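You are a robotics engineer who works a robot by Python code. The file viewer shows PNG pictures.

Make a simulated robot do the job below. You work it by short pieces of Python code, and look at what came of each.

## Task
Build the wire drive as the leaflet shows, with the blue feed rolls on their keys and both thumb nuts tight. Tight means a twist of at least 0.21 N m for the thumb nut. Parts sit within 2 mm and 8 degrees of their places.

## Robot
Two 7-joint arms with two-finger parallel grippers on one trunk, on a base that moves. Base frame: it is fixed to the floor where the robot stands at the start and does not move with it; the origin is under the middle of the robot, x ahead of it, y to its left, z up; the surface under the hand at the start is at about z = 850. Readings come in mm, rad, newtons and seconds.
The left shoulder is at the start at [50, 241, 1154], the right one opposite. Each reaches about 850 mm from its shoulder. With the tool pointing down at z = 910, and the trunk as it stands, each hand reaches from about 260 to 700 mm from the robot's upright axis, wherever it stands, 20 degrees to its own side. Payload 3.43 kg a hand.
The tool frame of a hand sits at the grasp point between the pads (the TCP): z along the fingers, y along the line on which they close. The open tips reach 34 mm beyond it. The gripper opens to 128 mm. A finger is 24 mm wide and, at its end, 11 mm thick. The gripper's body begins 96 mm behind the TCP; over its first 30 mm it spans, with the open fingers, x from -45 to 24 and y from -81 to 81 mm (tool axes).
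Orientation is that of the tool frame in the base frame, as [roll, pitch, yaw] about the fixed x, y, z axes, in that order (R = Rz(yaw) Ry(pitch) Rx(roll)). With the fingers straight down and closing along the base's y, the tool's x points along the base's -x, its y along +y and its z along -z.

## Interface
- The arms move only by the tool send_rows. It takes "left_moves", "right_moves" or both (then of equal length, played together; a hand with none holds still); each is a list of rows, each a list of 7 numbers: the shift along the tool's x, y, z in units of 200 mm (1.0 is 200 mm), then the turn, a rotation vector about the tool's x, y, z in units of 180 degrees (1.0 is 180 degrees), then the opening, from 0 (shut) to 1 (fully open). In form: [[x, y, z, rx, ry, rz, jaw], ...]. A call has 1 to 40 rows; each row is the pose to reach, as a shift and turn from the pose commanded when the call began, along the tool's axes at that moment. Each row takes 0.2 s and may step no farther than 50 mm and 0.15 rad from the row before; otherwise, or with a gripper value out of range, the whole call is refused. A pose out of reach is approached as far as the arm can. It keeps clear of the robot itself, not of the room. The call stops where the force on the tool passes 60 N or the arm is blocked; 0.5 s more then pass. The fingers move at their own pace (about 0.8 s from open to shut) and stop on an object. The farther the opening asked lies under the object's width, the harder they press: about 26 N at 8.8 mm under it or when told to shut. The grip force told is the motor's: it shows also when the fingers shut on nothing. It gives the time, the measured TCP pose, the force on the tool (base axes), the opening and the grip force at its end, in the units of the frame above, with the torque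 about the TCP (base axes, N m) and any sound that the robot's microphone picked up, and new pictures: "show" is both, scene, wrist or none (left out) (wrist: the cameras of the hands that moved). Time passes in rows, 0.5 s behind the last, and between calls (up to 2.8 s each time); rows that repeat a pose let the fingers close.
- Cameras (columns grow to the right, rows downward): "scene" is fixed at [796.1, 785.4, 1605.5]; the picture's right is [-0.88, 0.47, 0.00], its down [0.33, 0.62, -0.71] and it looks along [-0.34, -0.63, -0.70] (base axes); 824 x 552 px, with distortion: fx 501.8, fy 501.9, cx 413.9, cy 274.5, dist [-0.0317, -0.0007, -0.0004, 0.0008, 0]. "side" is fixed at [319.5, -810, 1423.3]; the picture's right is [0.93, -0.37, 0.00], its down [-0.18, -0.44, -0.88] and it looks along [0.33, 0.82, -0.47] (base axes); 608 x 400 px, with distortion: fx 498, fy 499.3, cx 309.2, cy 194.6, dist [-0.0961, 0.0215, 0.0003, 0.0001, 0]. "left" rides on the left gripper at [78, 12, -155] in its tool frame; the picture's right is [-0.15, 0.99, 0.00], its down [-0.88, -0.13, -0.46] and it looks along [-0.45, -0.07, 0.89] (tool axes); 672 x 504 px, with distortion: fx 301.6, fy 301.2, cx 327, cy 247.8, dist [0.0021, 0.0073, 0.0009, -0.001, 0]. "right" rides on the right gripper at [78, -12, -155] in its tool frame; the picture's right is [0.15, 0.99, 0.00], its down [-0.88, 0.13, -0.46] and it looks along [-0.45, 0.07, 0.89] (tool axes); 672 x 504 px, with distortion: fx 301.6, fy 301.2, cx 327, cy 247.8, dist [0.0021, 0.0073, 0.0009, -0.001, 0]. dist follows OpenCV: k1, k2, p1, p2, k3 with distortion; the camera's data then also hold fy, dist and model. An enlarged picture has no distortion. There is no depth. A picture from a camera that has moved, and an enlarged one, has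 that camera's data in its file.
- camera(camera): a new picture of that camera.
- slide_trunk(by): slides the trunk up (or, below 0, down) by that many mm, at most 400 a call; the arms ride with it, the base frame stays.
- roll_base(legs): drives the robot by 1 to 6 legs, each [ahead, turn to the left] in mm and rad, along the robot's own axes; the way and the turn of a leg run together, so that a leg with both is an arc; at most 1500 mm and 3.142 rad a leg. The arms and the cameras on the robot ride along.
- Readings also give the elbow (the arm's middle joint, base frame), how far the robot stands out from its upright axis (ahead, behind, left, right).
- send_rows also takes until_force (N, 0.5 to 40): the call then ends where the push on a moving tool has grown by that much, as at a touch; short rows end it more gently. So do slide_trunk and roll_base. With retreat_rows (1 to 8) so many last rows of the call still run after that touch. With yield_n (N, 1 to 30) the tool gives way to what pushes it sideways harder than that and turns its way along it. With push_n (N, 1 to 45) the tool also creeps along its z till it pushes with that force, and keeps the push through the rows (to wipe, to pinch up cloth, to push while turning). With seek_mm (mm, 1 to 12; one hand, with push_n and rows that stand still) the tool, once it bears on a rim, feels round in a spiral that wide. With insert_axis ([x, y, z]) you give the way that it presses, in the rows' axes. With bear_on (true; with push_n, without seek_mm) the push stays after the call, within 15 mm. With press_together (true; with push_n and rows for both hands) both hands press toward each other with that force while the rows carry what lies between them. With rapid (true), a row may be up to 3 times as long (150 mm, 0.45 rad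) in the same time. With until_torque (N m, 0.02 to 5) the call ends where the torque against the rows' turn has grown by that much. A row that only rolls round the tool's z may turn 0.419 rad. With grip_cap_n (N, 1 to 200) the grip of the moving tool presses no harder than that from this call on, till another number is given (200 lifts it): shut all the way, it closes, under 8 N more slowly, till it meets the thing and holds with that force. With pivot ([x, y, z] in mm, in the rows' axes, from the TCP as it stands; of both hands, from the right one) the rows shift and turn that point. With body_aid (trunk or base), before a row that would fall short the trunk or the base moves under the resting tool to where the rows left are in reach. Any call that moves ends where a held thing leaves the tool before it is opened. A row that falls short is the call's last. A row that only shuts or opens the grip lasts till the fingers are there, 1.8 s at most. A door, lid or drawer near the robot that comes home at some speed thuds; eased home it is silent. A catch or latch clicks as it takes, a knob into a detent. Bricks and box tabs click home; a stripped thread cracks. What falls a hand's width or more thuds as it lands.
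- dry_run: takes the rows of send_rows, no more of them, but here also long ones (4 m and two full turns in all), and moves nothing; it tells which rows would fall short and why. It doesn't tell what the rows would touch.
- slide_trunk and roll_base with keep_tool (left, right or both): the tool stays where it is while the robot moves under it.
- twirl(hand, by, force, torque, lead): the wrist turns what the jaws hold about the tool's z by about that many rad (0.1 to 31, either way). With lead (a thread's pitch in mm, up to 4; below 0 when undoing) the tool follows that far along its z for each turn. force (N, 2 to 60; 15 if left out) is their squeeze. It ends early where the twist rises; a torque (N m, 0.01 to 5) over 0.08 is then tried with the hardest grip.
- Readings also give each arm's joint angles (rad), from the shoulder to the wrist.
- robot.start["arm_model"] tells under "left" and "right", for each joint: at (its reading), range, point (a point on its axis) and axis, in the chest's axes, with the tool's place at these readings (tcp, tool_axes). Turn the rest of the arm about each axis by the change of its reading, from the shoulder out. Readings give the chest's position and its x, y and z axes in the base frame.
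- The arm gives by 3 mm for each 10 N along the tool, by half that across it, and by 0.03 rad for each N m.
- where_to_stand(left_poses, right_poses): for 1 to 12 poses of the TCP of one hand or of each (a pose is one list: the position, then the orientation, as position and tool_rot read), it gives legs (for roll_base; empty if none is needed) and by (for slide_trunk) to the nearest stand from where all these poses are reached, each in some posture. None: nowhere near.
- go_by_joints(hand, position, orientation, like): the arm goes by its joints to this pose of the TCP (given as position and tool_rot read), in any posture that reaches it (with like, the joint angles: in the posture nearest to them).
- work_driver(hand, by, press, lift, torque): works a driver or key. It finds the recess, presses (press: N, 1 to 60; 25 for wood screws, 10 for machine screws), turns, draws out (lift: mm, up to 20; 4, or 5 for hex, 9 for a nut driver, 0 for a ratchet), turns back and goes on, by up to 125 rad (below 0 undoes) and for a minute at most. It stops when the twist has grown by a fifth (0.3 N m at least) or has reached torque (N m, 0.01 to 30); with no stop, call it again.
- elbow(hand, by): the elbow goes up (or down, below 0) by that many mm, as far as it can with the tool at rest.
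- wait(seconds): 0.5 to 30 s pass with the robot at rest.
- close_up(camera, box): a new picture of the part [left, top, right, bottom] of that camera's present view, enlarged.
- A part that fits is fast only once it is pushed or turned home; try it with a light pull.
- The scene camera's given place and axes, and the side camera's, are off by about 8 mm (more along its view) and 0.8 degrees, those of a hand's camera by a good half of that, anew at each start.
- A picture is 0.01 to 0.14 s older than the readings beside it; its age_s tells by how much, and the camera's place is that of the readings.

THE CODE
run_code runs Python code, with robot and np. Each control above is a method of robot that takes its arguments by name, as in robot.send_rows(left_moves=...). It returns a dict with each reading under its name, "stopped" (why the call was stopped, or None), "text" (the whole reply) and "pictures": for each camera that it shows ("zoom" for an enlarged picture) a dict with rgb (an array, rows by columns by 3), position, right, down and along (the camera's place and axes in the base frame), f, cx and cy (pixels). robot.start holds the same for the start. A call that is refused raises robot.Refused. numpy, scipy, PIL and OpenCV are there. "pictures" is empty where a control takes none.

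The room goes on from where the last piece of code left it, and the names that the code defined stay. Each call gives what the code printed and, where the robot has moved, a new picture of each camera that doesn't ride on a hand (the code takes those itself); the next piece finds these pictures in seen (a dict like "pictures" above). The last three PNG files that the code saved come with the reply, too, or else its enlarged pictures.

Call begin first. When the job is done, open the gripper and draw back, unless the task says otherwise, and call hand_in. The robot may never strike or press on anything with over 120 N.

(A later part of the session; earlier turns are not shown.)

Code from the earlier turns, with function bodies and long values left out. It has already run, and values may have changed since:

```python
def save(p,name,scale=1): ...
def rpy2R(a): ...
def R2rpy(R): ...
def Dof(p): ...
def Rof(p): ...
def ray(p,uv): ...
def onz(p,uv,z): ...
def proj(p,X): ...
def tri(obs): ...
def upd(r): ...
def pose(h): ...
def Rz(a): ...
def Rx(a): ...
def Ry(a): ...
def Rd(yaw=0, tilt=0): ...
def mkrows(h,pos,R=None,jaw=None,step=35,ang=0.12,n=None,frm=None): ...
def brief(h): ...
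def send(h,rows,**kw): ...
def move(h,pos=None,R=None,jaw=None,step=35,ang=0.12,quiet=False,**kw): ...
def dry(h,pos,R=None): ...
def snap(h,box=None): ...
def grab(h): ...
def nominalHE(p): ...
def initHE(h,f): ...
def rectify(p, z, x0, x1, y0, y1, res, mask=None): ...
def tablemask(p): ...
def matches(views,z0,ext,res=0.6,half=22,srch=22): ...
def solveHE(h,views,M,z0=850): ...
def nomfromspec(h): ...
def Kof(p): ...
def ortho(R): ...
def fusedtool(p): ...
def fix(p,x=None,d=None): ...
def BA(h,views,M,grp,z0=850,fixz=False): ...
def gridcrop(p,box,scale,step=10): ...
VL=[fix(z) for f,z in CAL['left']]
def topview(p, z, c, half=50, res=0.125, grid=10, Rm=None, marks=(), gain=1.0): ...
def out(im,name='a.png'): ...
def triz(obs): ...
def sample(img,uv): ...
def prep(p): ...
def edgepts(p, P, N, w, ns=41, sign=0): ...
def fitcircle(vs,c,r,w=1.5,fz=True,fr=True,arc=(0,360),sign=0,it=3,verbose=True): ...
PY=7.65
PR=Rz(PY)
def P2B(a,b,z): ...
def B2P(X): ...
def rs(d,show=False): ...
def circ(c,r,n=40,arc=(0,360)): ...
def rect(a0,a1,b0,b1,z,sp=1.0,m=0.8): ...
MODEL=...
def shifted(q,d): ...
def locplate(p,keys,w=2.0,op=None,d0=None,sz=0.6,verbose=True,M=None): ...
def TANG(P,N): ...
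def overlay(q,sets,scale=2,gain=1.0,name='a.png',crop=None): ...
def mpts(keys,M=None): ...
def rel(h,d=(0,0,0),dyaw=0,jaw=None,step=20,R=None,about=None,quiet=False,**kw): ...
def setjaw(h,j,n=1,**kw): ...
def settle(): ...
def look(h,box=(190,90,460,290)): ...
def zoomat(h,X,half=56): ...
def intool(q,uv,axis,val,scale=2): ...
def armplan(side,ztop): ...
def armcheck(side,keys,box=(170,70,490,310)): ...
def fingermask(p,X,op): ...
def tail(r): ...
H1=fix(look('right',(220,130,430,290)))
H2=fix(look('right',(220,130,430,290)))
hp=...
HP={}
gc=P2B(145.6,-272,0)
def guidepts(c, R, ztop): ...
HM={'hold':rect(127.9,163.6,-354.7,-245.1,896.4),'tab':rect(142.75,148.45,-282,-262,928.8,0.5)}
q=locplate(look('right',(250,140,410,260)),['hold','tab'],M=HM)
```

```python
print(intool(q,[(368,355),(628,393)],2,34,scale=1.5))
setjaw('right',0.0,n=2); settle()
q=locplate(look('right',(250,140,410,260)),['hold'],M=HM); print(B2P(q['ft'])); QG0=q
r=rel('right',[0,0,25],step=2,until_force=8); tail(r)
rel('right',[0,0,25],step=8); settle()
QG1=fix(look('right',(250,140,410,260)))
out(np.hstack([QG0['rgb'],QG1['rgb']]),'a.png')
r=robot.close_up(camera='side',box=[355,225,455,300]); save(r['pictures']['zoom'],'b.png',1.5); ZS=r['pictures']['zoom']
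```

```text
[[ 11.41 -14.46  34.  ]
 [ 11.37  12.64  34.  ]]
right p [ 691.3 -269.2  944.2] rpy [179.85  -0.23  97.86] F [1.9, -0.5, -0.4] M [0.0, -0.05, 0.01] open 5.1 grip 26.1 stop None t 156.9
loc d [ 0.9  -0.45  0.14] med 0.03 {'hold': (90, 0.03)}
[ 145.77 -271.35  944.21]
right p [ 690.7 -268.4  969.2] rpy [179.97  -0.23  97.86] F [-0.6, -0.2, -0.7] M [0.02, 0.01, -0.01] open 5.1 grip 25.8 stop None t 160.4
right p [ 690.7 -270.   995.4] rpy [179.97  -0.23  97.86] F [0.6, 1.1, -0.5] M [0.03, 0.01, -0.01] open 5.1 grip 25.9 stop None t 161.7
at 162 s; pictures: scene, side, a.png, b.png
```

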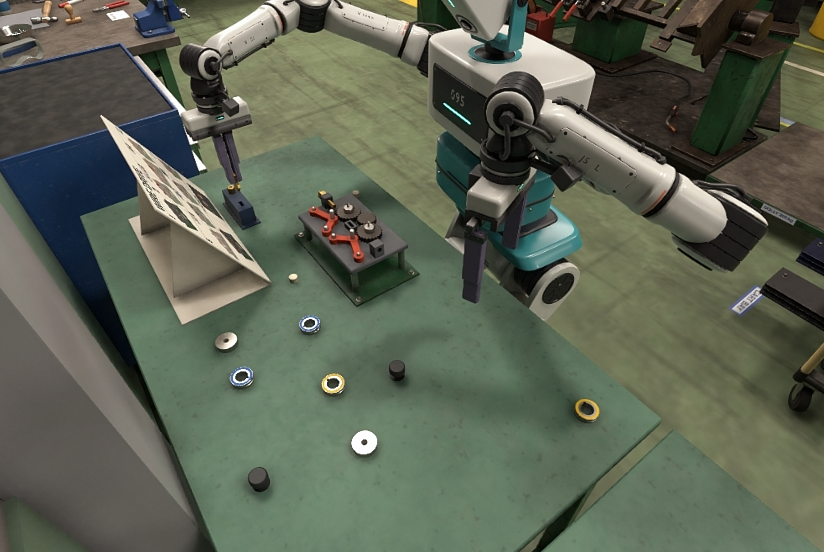

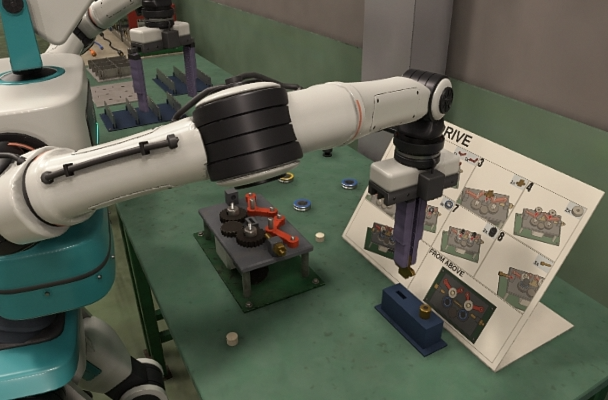

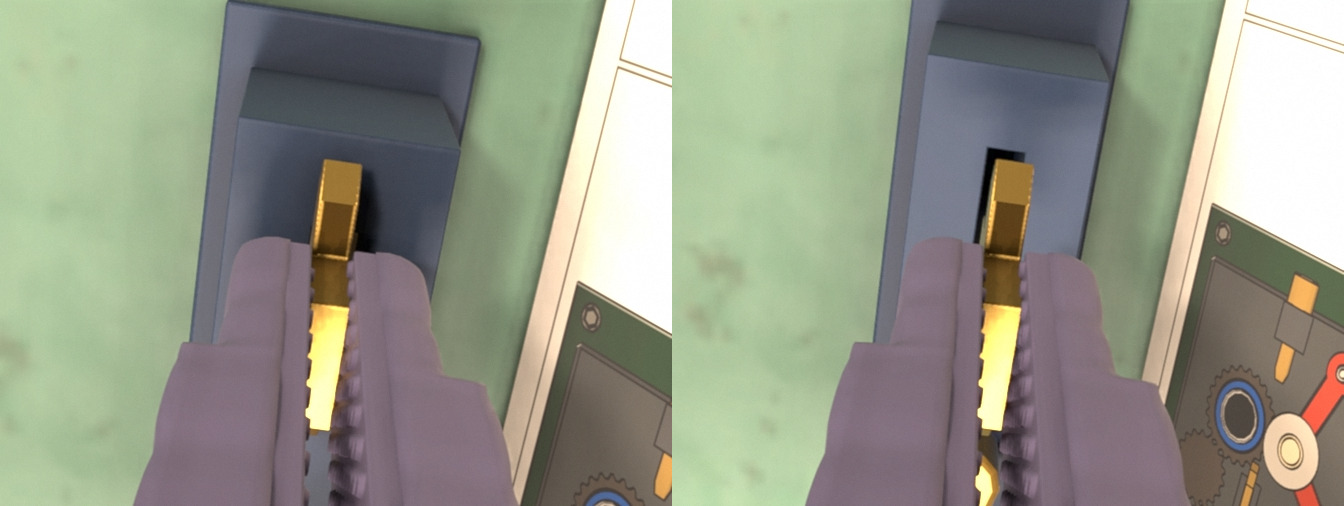

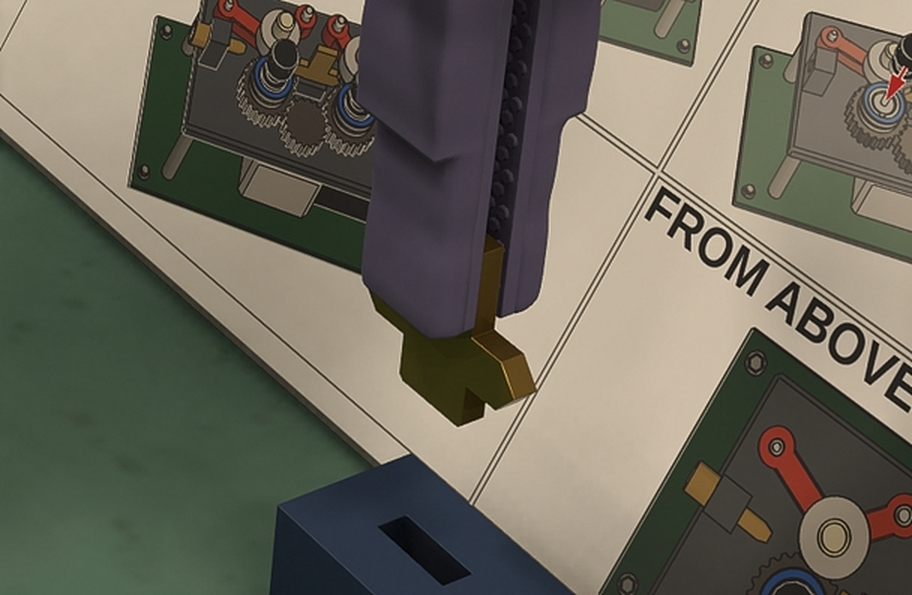

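```python
a1=intool(QG1,[(324,159.5),(361,164)],2,41.0,scale=1); a2=intool(QG1,[(323,201),(357,205)],2,37.1,scale=1); a3=intool(QG1,[(314,305),(347,308),(303,427),(330,430)],2,15.4,scale=1)
print(a1,a2,a3)
GC=np.array([(a1[:,0].mean()-23.9+a3[:2,0].mean()-10+a3[2:,0].mean()+10)/3,a1[:,1].mean(),15.4]); print(GC)
rel('right',[-30,0,50],step=20,quiet=True)
R=Rd(PY-90)
def gtarget(ztop): return P2B(0,0,ztop)-R@GC
move('right',gtarget(1030),R,step=25,quiet=True)
move('right',gtarget(990),R,step=8); settle()
MODEL['axL']=circ((18.5,42,958.5),3.3,20); MODEL['axR']=circ((18.5,-42,958.5),3.3,20)
def guidecheck():
    q=locplate(look('right',(225,95,465,275)),['sock','slot','hubL','iL','oL','block','studL','iR'])
    c=B2P(q['ft']+q['fR']@GC); ax=PR.T@q['fR'][:,0]; az=PR.T@q['fR'][:,2]
    bot=c+az*42.4
    print('tab top',c,'tenon end',bot,'yaw err %.2f'%np.degrees(np.arctan2(-ax[0],ax[1])),'tilt',np.degrees(az[:2]))
    T=np.array([(x,y,z) for x in np.linspace(-10,10,21) for y in(-2.85,2.85) for z in (42.4,)])+GC
    overlay(q,[(mpts(MODEL),(0,255,255)),(T@q['fR'].T+q['ft'],(0,255,0)),(np.vstack([a1,a2])@q['fR'].T+q['ft'],(255,0,0))])
    return q,bot,np.degrees(np.arctan2(-ax[0],ax[1]))
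q,bot,dy=guidecheck()
```

```text
[[23.2  -3.98 41.  ]
 [23.36  1.8  41.  ]] [[17.81 -3.32 37.1 ]
 [17.96  1.96 37.1 ]] [[  8.95  -3.25  15.4 ]
 [  9.2    1.46  15.4 ]
 [-10.46  -2.06  15.4 ]
 [-10.35   2.    15.4 ]]
[-0.65 -1.09 15.4 ]
right p [ 512.1  -20.5 1005.6] rpy [179.97  -0.06  97.8 ] F [0.2, -0.3, 0.3] M [-0.04, -0.04, 0.01] open 5.1 grip 26.4 stop None t 167.7
loc d [0.72 0.28 0.05] med 0.17 {'sock': (38, 0.17), 'slot': (31, 0.27), 'hubL': (57, 0.14), 'iL': (18, 0.2), 'studL': (16, 0.06), 'iR': (20, 0.24)}
tab top [  0.21  -0.97 990.2 ] tenon end [  0.25  -0.91 947.8 ] yaw err 0.17 tilt [0.05 0.09]
at 168 s; pictures: scene, side, a.png
```

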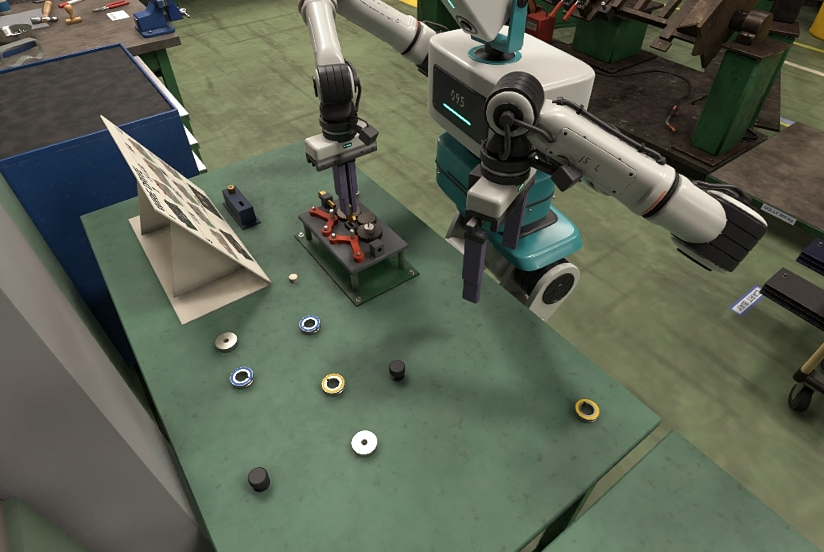

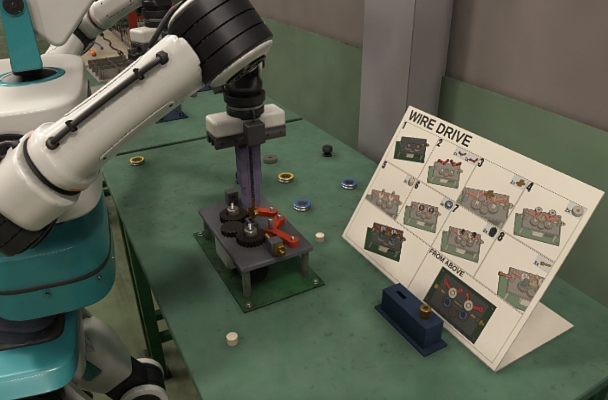

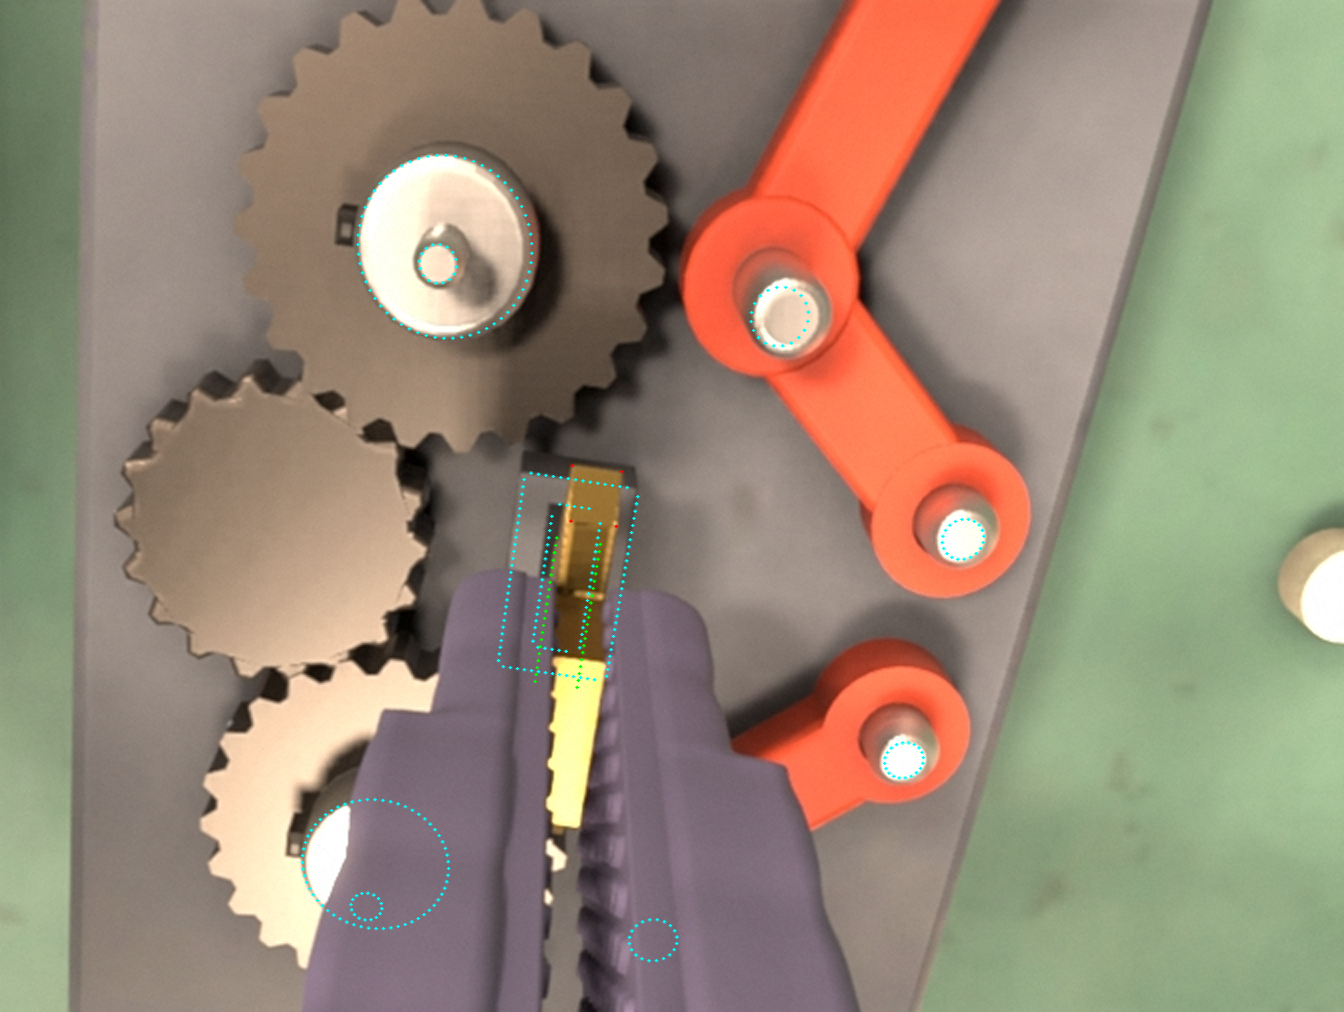

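```python
MODEL['axL']=circ((19,42,958.3),3.3,20); MODEL['axR']=circ((19,-42,958.3),3.3,20)
def relP(h,d,**kw): return rel(h,PR@np.array(d,float),**kw)
relP('right',[-bot[0],-bot[1],-9],dyaw=-dy,step=3); settle()
q,bot,dy=guidecheck()
r=robot.close_up(camera='scene',box=[300,170,420,250]); save(r['pictures']['zoom'],'b.png',1.2)
```

```text
right p [514.  -18.4 997.1] rpy [179.97  -0.11  97.8 ] F [0.5, -0.3, -0.9] M [-0.02, 0.01, -0.03] open 5.1 grip 25.8 stop None t 169.3
loc d [-0.15 -0.46  0.11] med 0.15 {'sock': (29, 0.14), 'slot': (17, 0.32), 'hubL': (58, 0.12), 'iL': (18, 0.25), 'studL': (16, 0.07), 'iR': (19, 0.31)}
tab top [  0.47   0.27 982.04] tenon end [  0.55   0.35 939.64] yaw err 0.17 tilt [0.12 0.11]
at 170 s; pictures: scene, side, a.png, b.png
```

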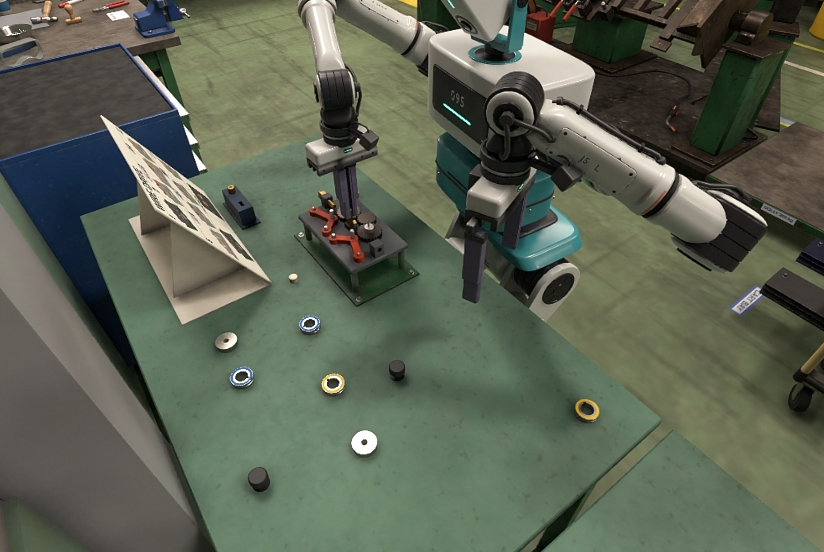

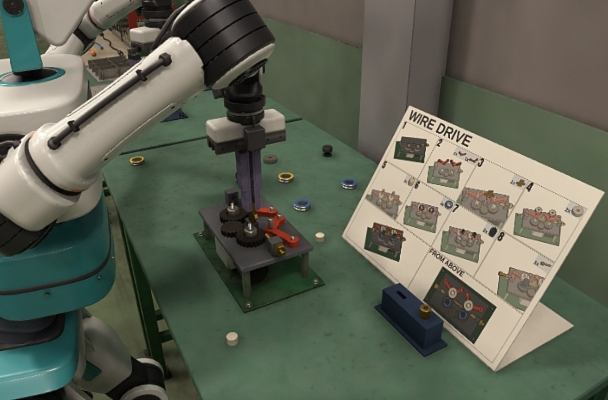

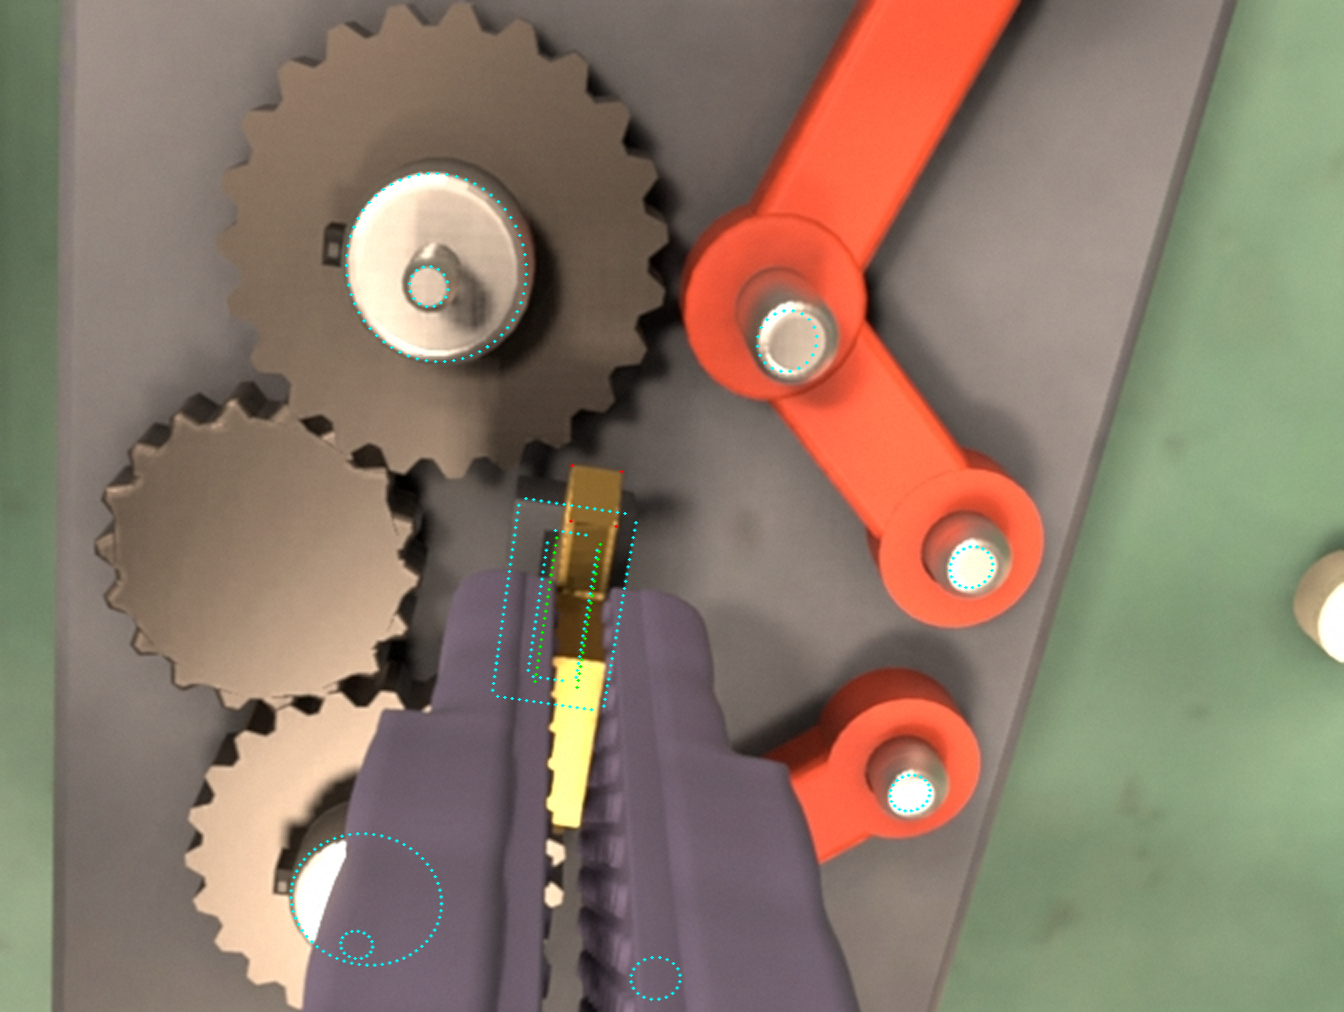

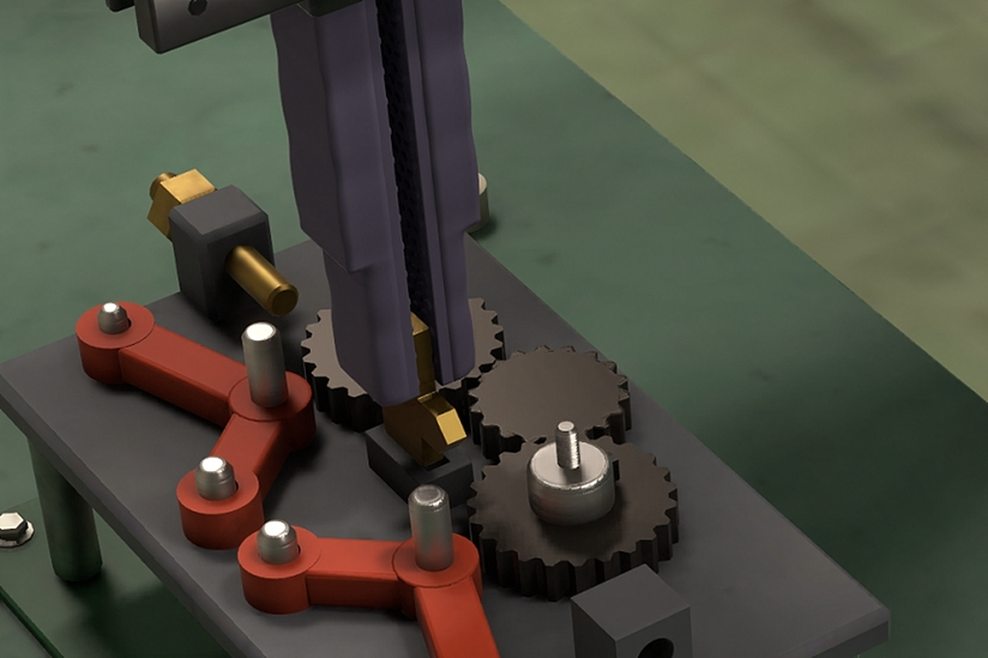

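```python
relP('right',[-bot[0]-0.25,-bot[1],-1.5],step=1); settle()
q,bot,dy=guidecheck()
r=rel('right',[0,0,-15],step=0.7,until_force=4.0); tail(r); settle(); brief('right')
q,bot,dy=guidecheck()
r=robot.close_up(camera='scene',box=[300,170,420,250]); save(r['pictures']['zoom'],'b.png',1.2)
```

```text
right p [511.4 -20.  995.7] rpy [179.97  -0.11  97.8 ] F [0.2, 0.1, -0.3] M [0.0, 0.01, -0.03] open 5.1 grip 26.1 stop None t 170.4
loc d [ 0.76 -0.06 -0.51] med 0.14 {'sock': (29, 0.11), 'slot': (13, 0.2), 'hubL': (58, 0.13), 'iL': (18, 0.16), 'studL': (16, 0.05), 'iR': (19, 0.2)}
tab top [ -0.11  -0.55 980.24] tenon end [ -0.06  -0.44 937.84] yaw err 0.19 tilt [0.07 0.15]
TEXT: time: 175.3 | stopped: stopped in row 19 (right hand): the force on the tool changed by as much as was asked; the commanded pose now lies on the row's line, as far along as the tool got
right p [511.8 -18.4 985. ] rpy [179.97  -0.11  97.8 ] F [1.0, 0.8, 0.1] M [0.04, 0.01, 0.0] open 5.1 grip 26.2 stop stopped in row 19 (right hand): the force on the tool changed by as much as was asked; the commanded pose now lies on the row's line, as far along as the tool got t 175.3
>> stopped in row 19 (right hand): the force on the tool changed by as much as was asked; the commanded pose now lies on the row's line, as far along as the tool got
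right p [511.8 -18.3 985. ] rpy [179.97  -0.11  97.8 ] F [0.8, 0.5, 0.4] M [0.05, 0.0, 0.01] open 5.1 grip 25.4 stop None t 175.8
loc d [ 0.34  0.01 -0.17] med 0.13 {'sock': (20, 0.08), 'slot': (4, 0.03), 'hubL': (59, 0.15), 'iL': (20, 0.11), 'studL': (16, 0.11), 'iR': (20, 0.17)}
tab top [ -0.36   0.03 969.56] tenon end [ -0.31   0.11 927.16] yaw err 0.15 tilt [0.08 0.11]
at 176 s; pictures: scene, side, a.png, b.png
```

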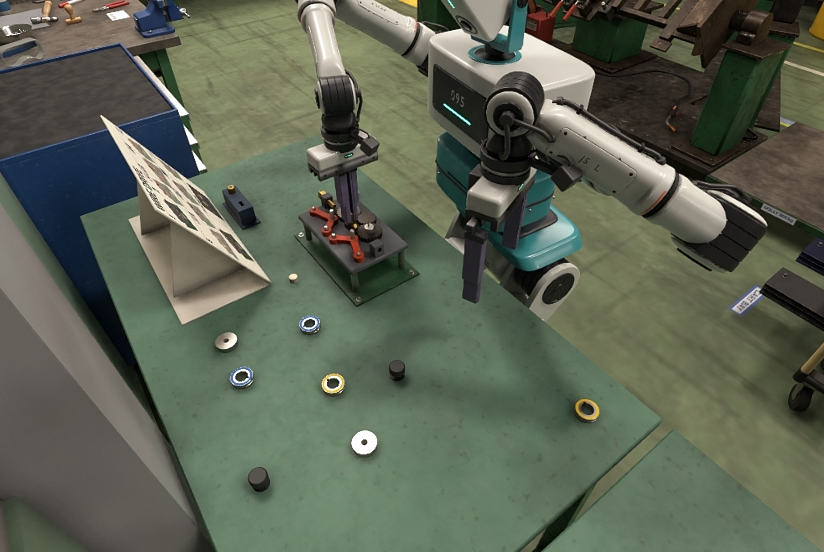

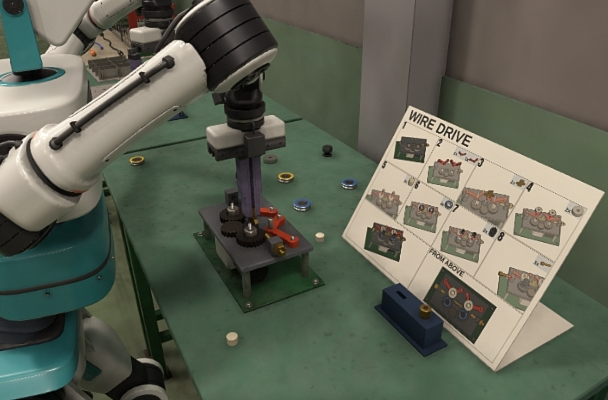

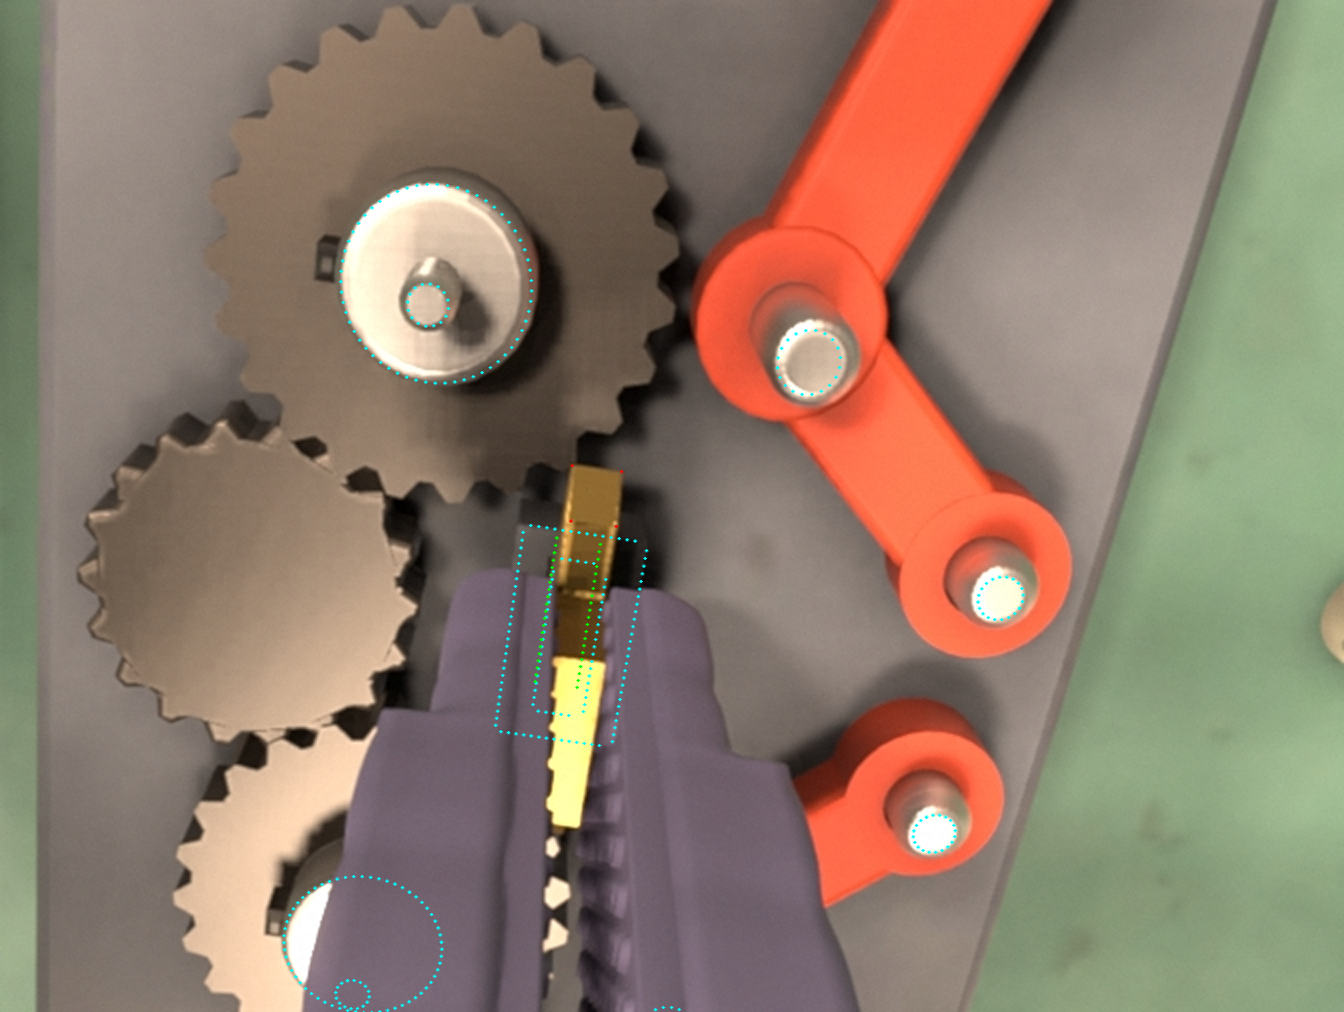

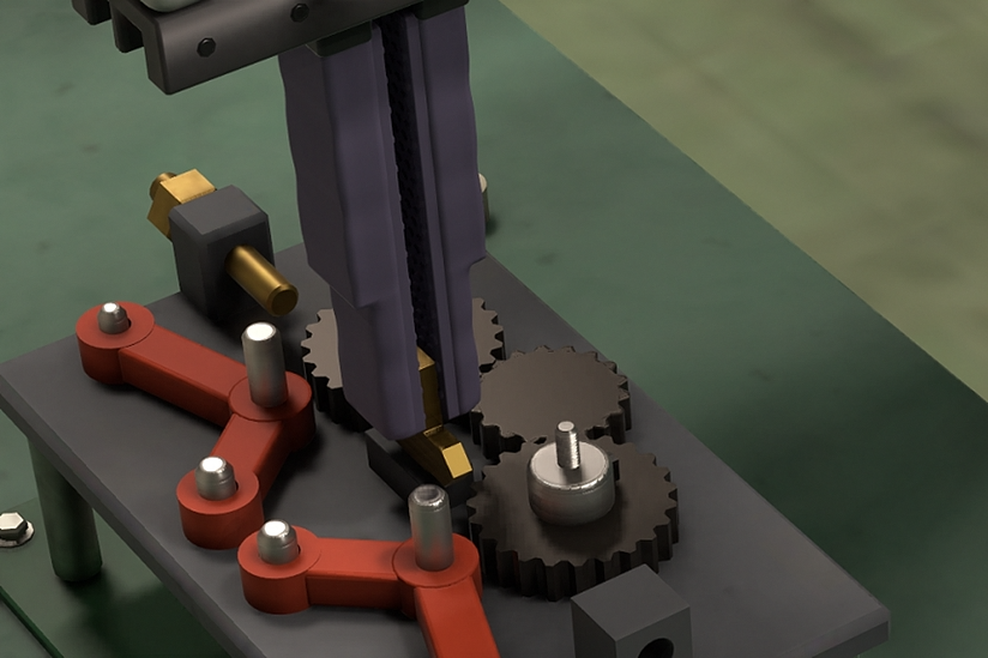

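```python
r=rel('right',[0,0,-6],step=0.5,until_force=15.0); tail(r); settle(); brief('right')
q,bot,dy=guidecheck()
r=robot.close_up(camera='side',box=[205,190,305,260]); save(r['pictures']['zoom'],'b.png',1.5)
```

```text
right p [511.8 -18.2 984.9] rpy [179.85  -0.06  97.8 ] F [-1.2, -2.5, 12.8] M [0.03, 0.08, 0.02] open 5.1 grip 26.1 stop None t 178.7
right p [511.8 -18.1 984.9] rpy [179.85  -0.06  97.8 ] F [-1.8, -2.4, 13.5] M [0.07, 0.06, 0.01] open 5.1 grip 26.1 stop None t 179.2
loc d [ 0.09 -0.52  0.01] med 0.13 {'sock': (21, 0.1), 'slot': (5, 0.19), 'hubL': (58, 0.15), 'iL': (19, 0.09), 'studL': (16, 0.1), 'iR': (18, 0.16)}
tab top [ -0.32   0.1  969.28] tenon end [ -0.21   0.15 926.88] yaw err 0.15 tilt [0.16 0.07]
at 179 s; pictures: scene, side, a.png, b.png
```

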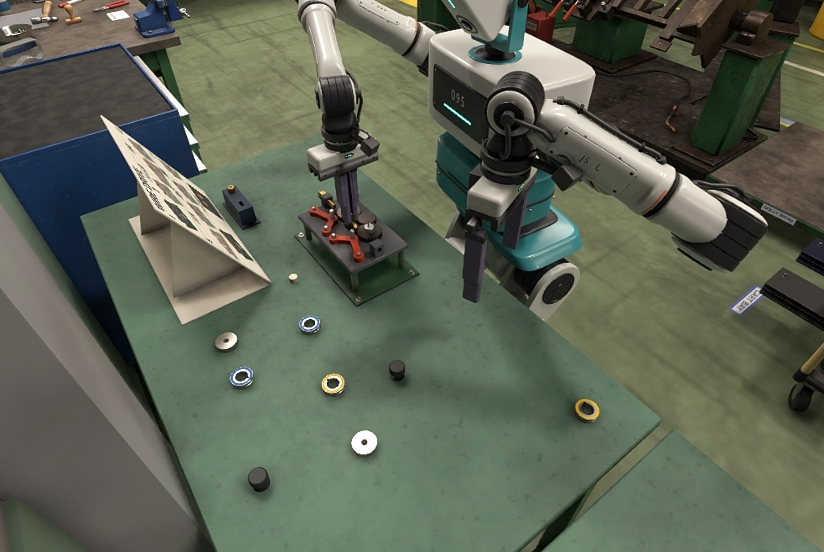

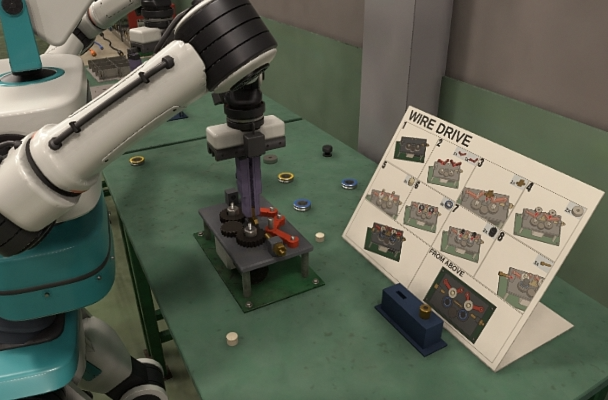

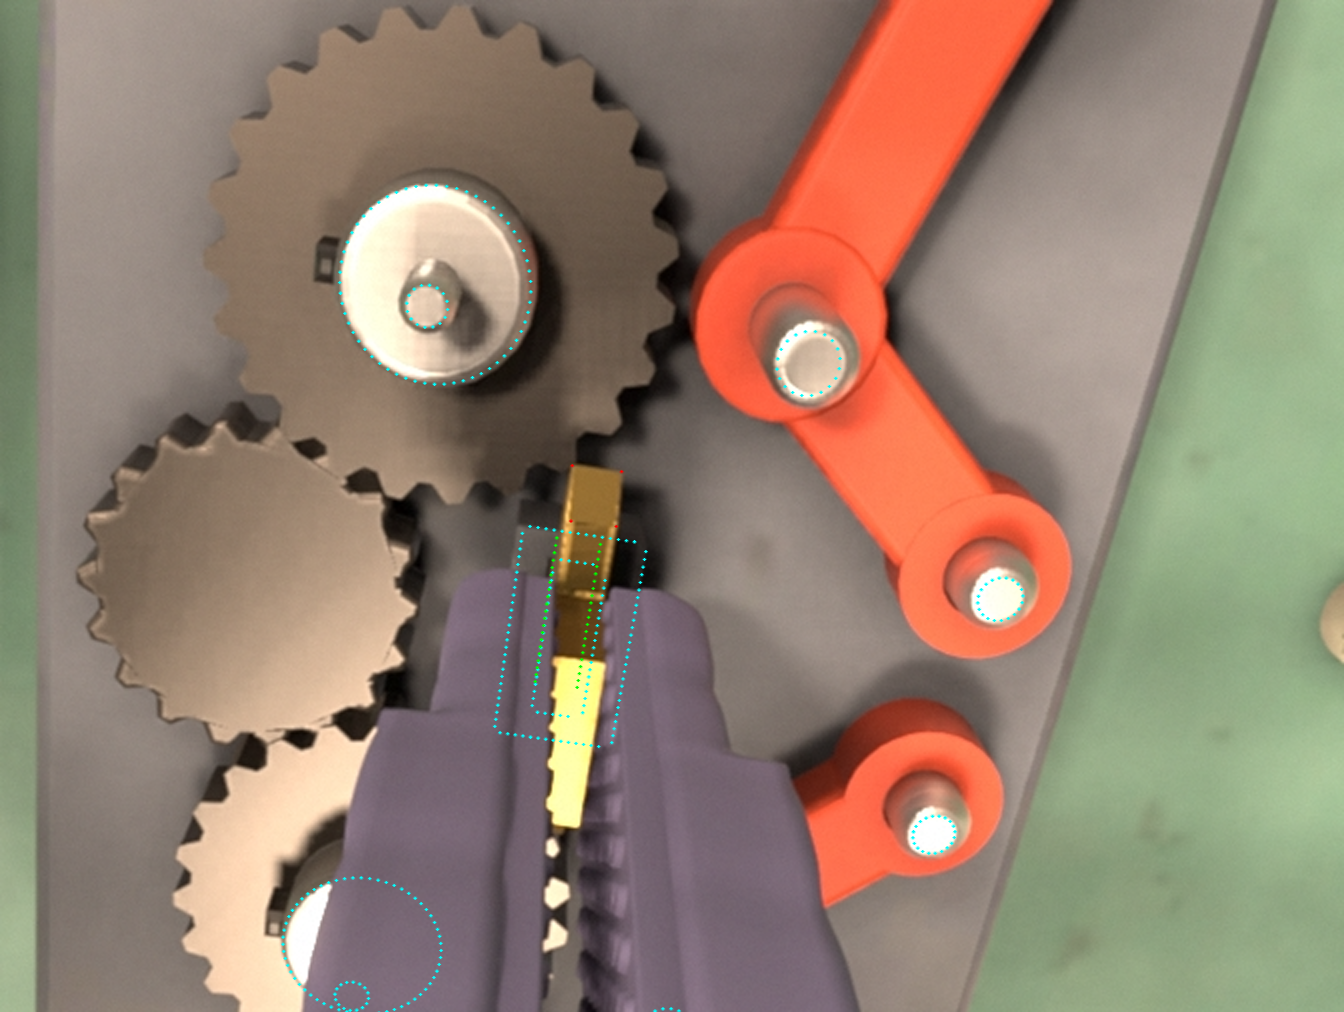

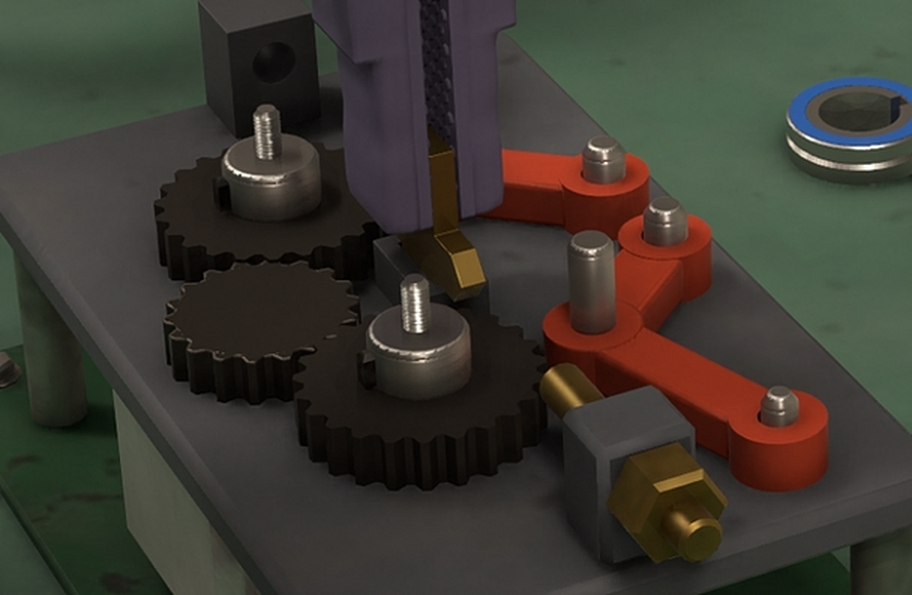

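```python
rel('right',[0,0,3.5],step=2,quiet=True)
setjaw('right',0.14,n=2)
rel('right',[0,0,60],step=10,quiet=True)
move('right',[480,-280,1100],Rd(-20),jaw=0.5)
SV={}
for nm,pos,yaw,tilt in [('pr2',[670,400,960],0,0),('nut1',[570,315,960],0,0),('far',[780,150,960],-10,20),('nut2',[800,380,960],10,25)]:
    move('left',np.array(pos)+[0,0,40],Rd(yaw,tilt),jaw=1.0,quiet=True) if nm=='pr2' else None
    move('left',pos,Rd(yaw,tilt),jaw=1.0); settle()
    SV[nm]=fix(look('left',(200,110,460,305)))
out(np.vstack([np.hstack([SV['pr2']['rgb'],SV['nut1']['rgb']]),np.hstack([SV['far']['rgb'],SV['nut2']['rgb']])]))
```

```text
right p [511.8 -18.  985.2] rpy [-179.97    0.23   97.8 ] F [-0.3, 0.0, -0.4] M [0.02, -0.02, -0.02] open 18.1 grip 0.1 stop None t 181.2
right p [ 480.8 -279.6 1098.1] rpy [179.68   0.06 160.03] F [0.4, 0.1, 0.2] M [-0.04, 0.03, 0.0] open 63.5 grip 0.0 stop None t 185.4
left p [671.3 400.6 960.9] rpy [-179.97    0.23 -179.74] F [0.7, 0.3, -0.3] M [-0.02, -0.02, -0.02] open 127.7 grip 0.1 stop None t 188.7
left p [569.7 316.  960.8] rpy [179.68   0.29 179.85] F [-1.0, 1.2, -0.6] M [0.02, -0.01, -0.03] open 127.7 grip 0.2 stop None t 190.5
left p [781.2 147.6 959.2] rpy [179.79  19.77 170.05] F [0.0, -0.3, -0.5] M [0.01, -0.02, 0.03] open 127.7 grip 0.1 stop None t 193.0
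left p [798.6 381.8 960. ] rpy [-179.62   24.81 -169.77] F [0.1, -0.3, 0.6] M [0.01, -0.02, 0.04] open 127.7 grip 0.1 stop None t 195.4
at 196 s; pictures: scene, side, a.png
```

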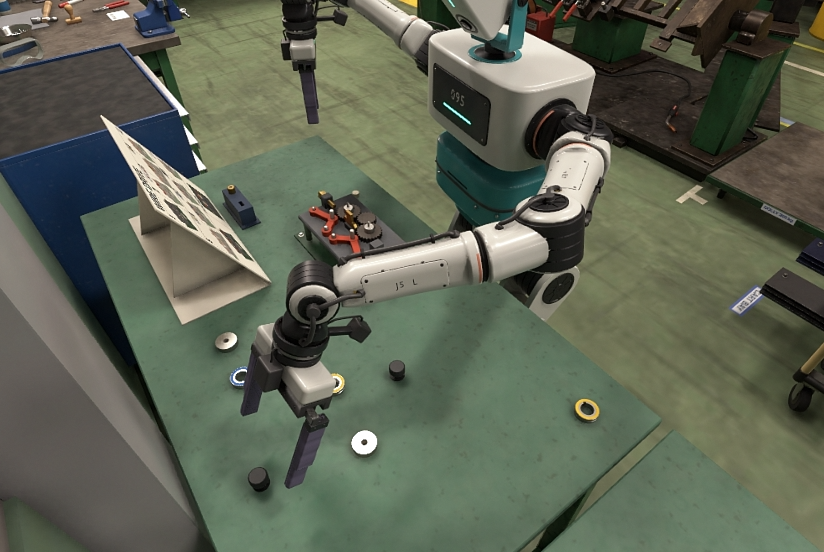

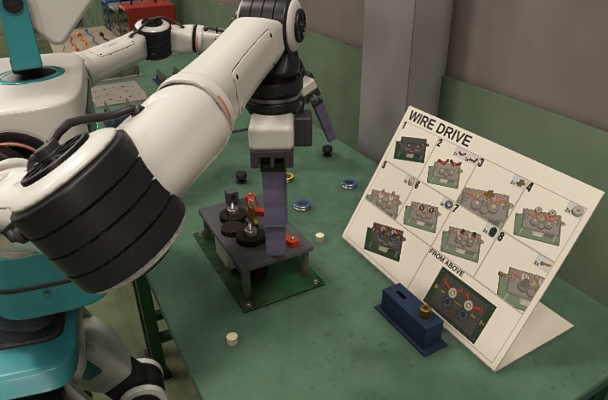

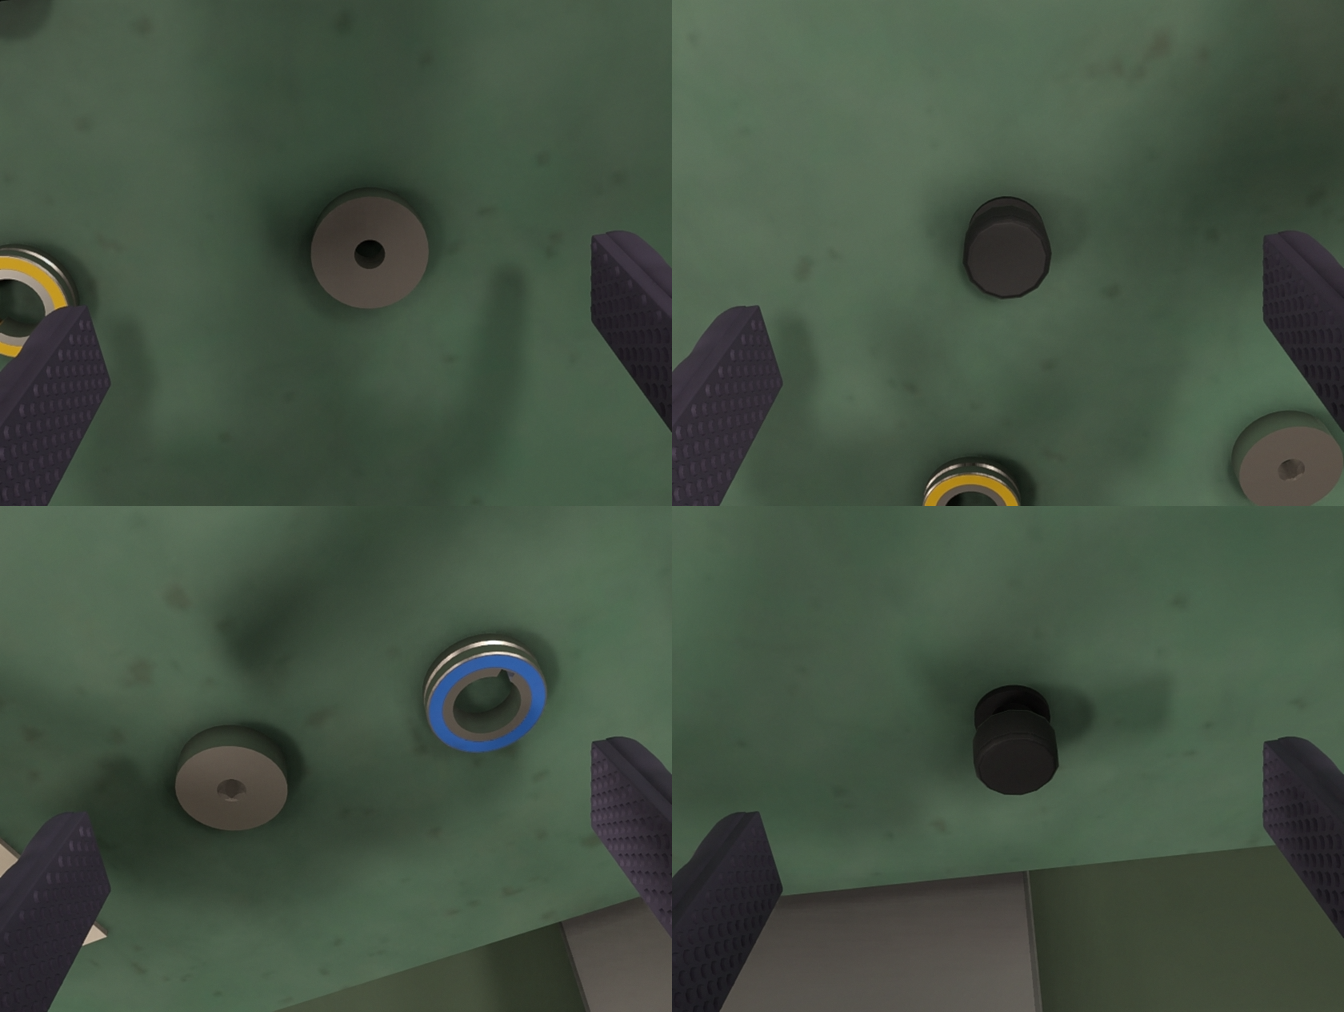

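```python
X,e=tri([(SV['pr2'],(369.7,254)),(SV['nut1'],(619,469))]); print(X,e)
PR2=fitcircle([SV['pr2'],SV['nut1']],X,5.1); fitcircle([SV['pr2']],PR2[:3],19.5,fz=False)
X=onz(SV['far'],(231,789.5-506),PR2[2]); PR1=fitcircle([SV['far']],X,19.5,fz=False); fitcircle([SV['far']],X,5.1,fz=False)
X=onz(SV['far'],(487,703-506),862); BL2=fitcircle([SV['far']],X,19.5,fz=False,w=1.0); fitcircle([SV['far']],X,11.2,fz=False,w=1)
r=robot.close_up(camera='side',box=[280,120,380,190]); ZS=r['pictures']['zoom']; save(ZS,'b.png',1.5)
r=robot.close_up(camera='scene',box=[350,335,470,415]); ZC=r['pictures']['zoom']; save(ZC,'c.png',1.2)
X=onz(SV['nut1'],(1007-672,259),878); print(X)
out(np.hstack([topview(SV['nut1'],878,X,25,0.1,5,gain=1.8),topview(VL[7],878,X,25,0.1,5,gain=1.8),topview(VL[9],878,X,25,0.1,5,gain=1.8)]))
```

```text
[680.42 410.72 861.48] [0.32654419667493134, 0.3265441966750227]
circle [680.61 410.42 861.41   5.12] medres 0.13 140
circle [680.63 410.29 861.41  20.  ] medres 0.04 72
circle [824.67  99.44 861.41  19.99] medres 0.05 72
circle [824.74  99.37 861.41   5.21] medres 0.08 72
circle [818.6  192.64 862.    19.66] medres 0.08 72
circle [819.26 192.71 862.    11.16] medres 0.04 72
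[572.14 314.98 878.  ]
at 196 s; pictures: b.png, c.png, a.png
```

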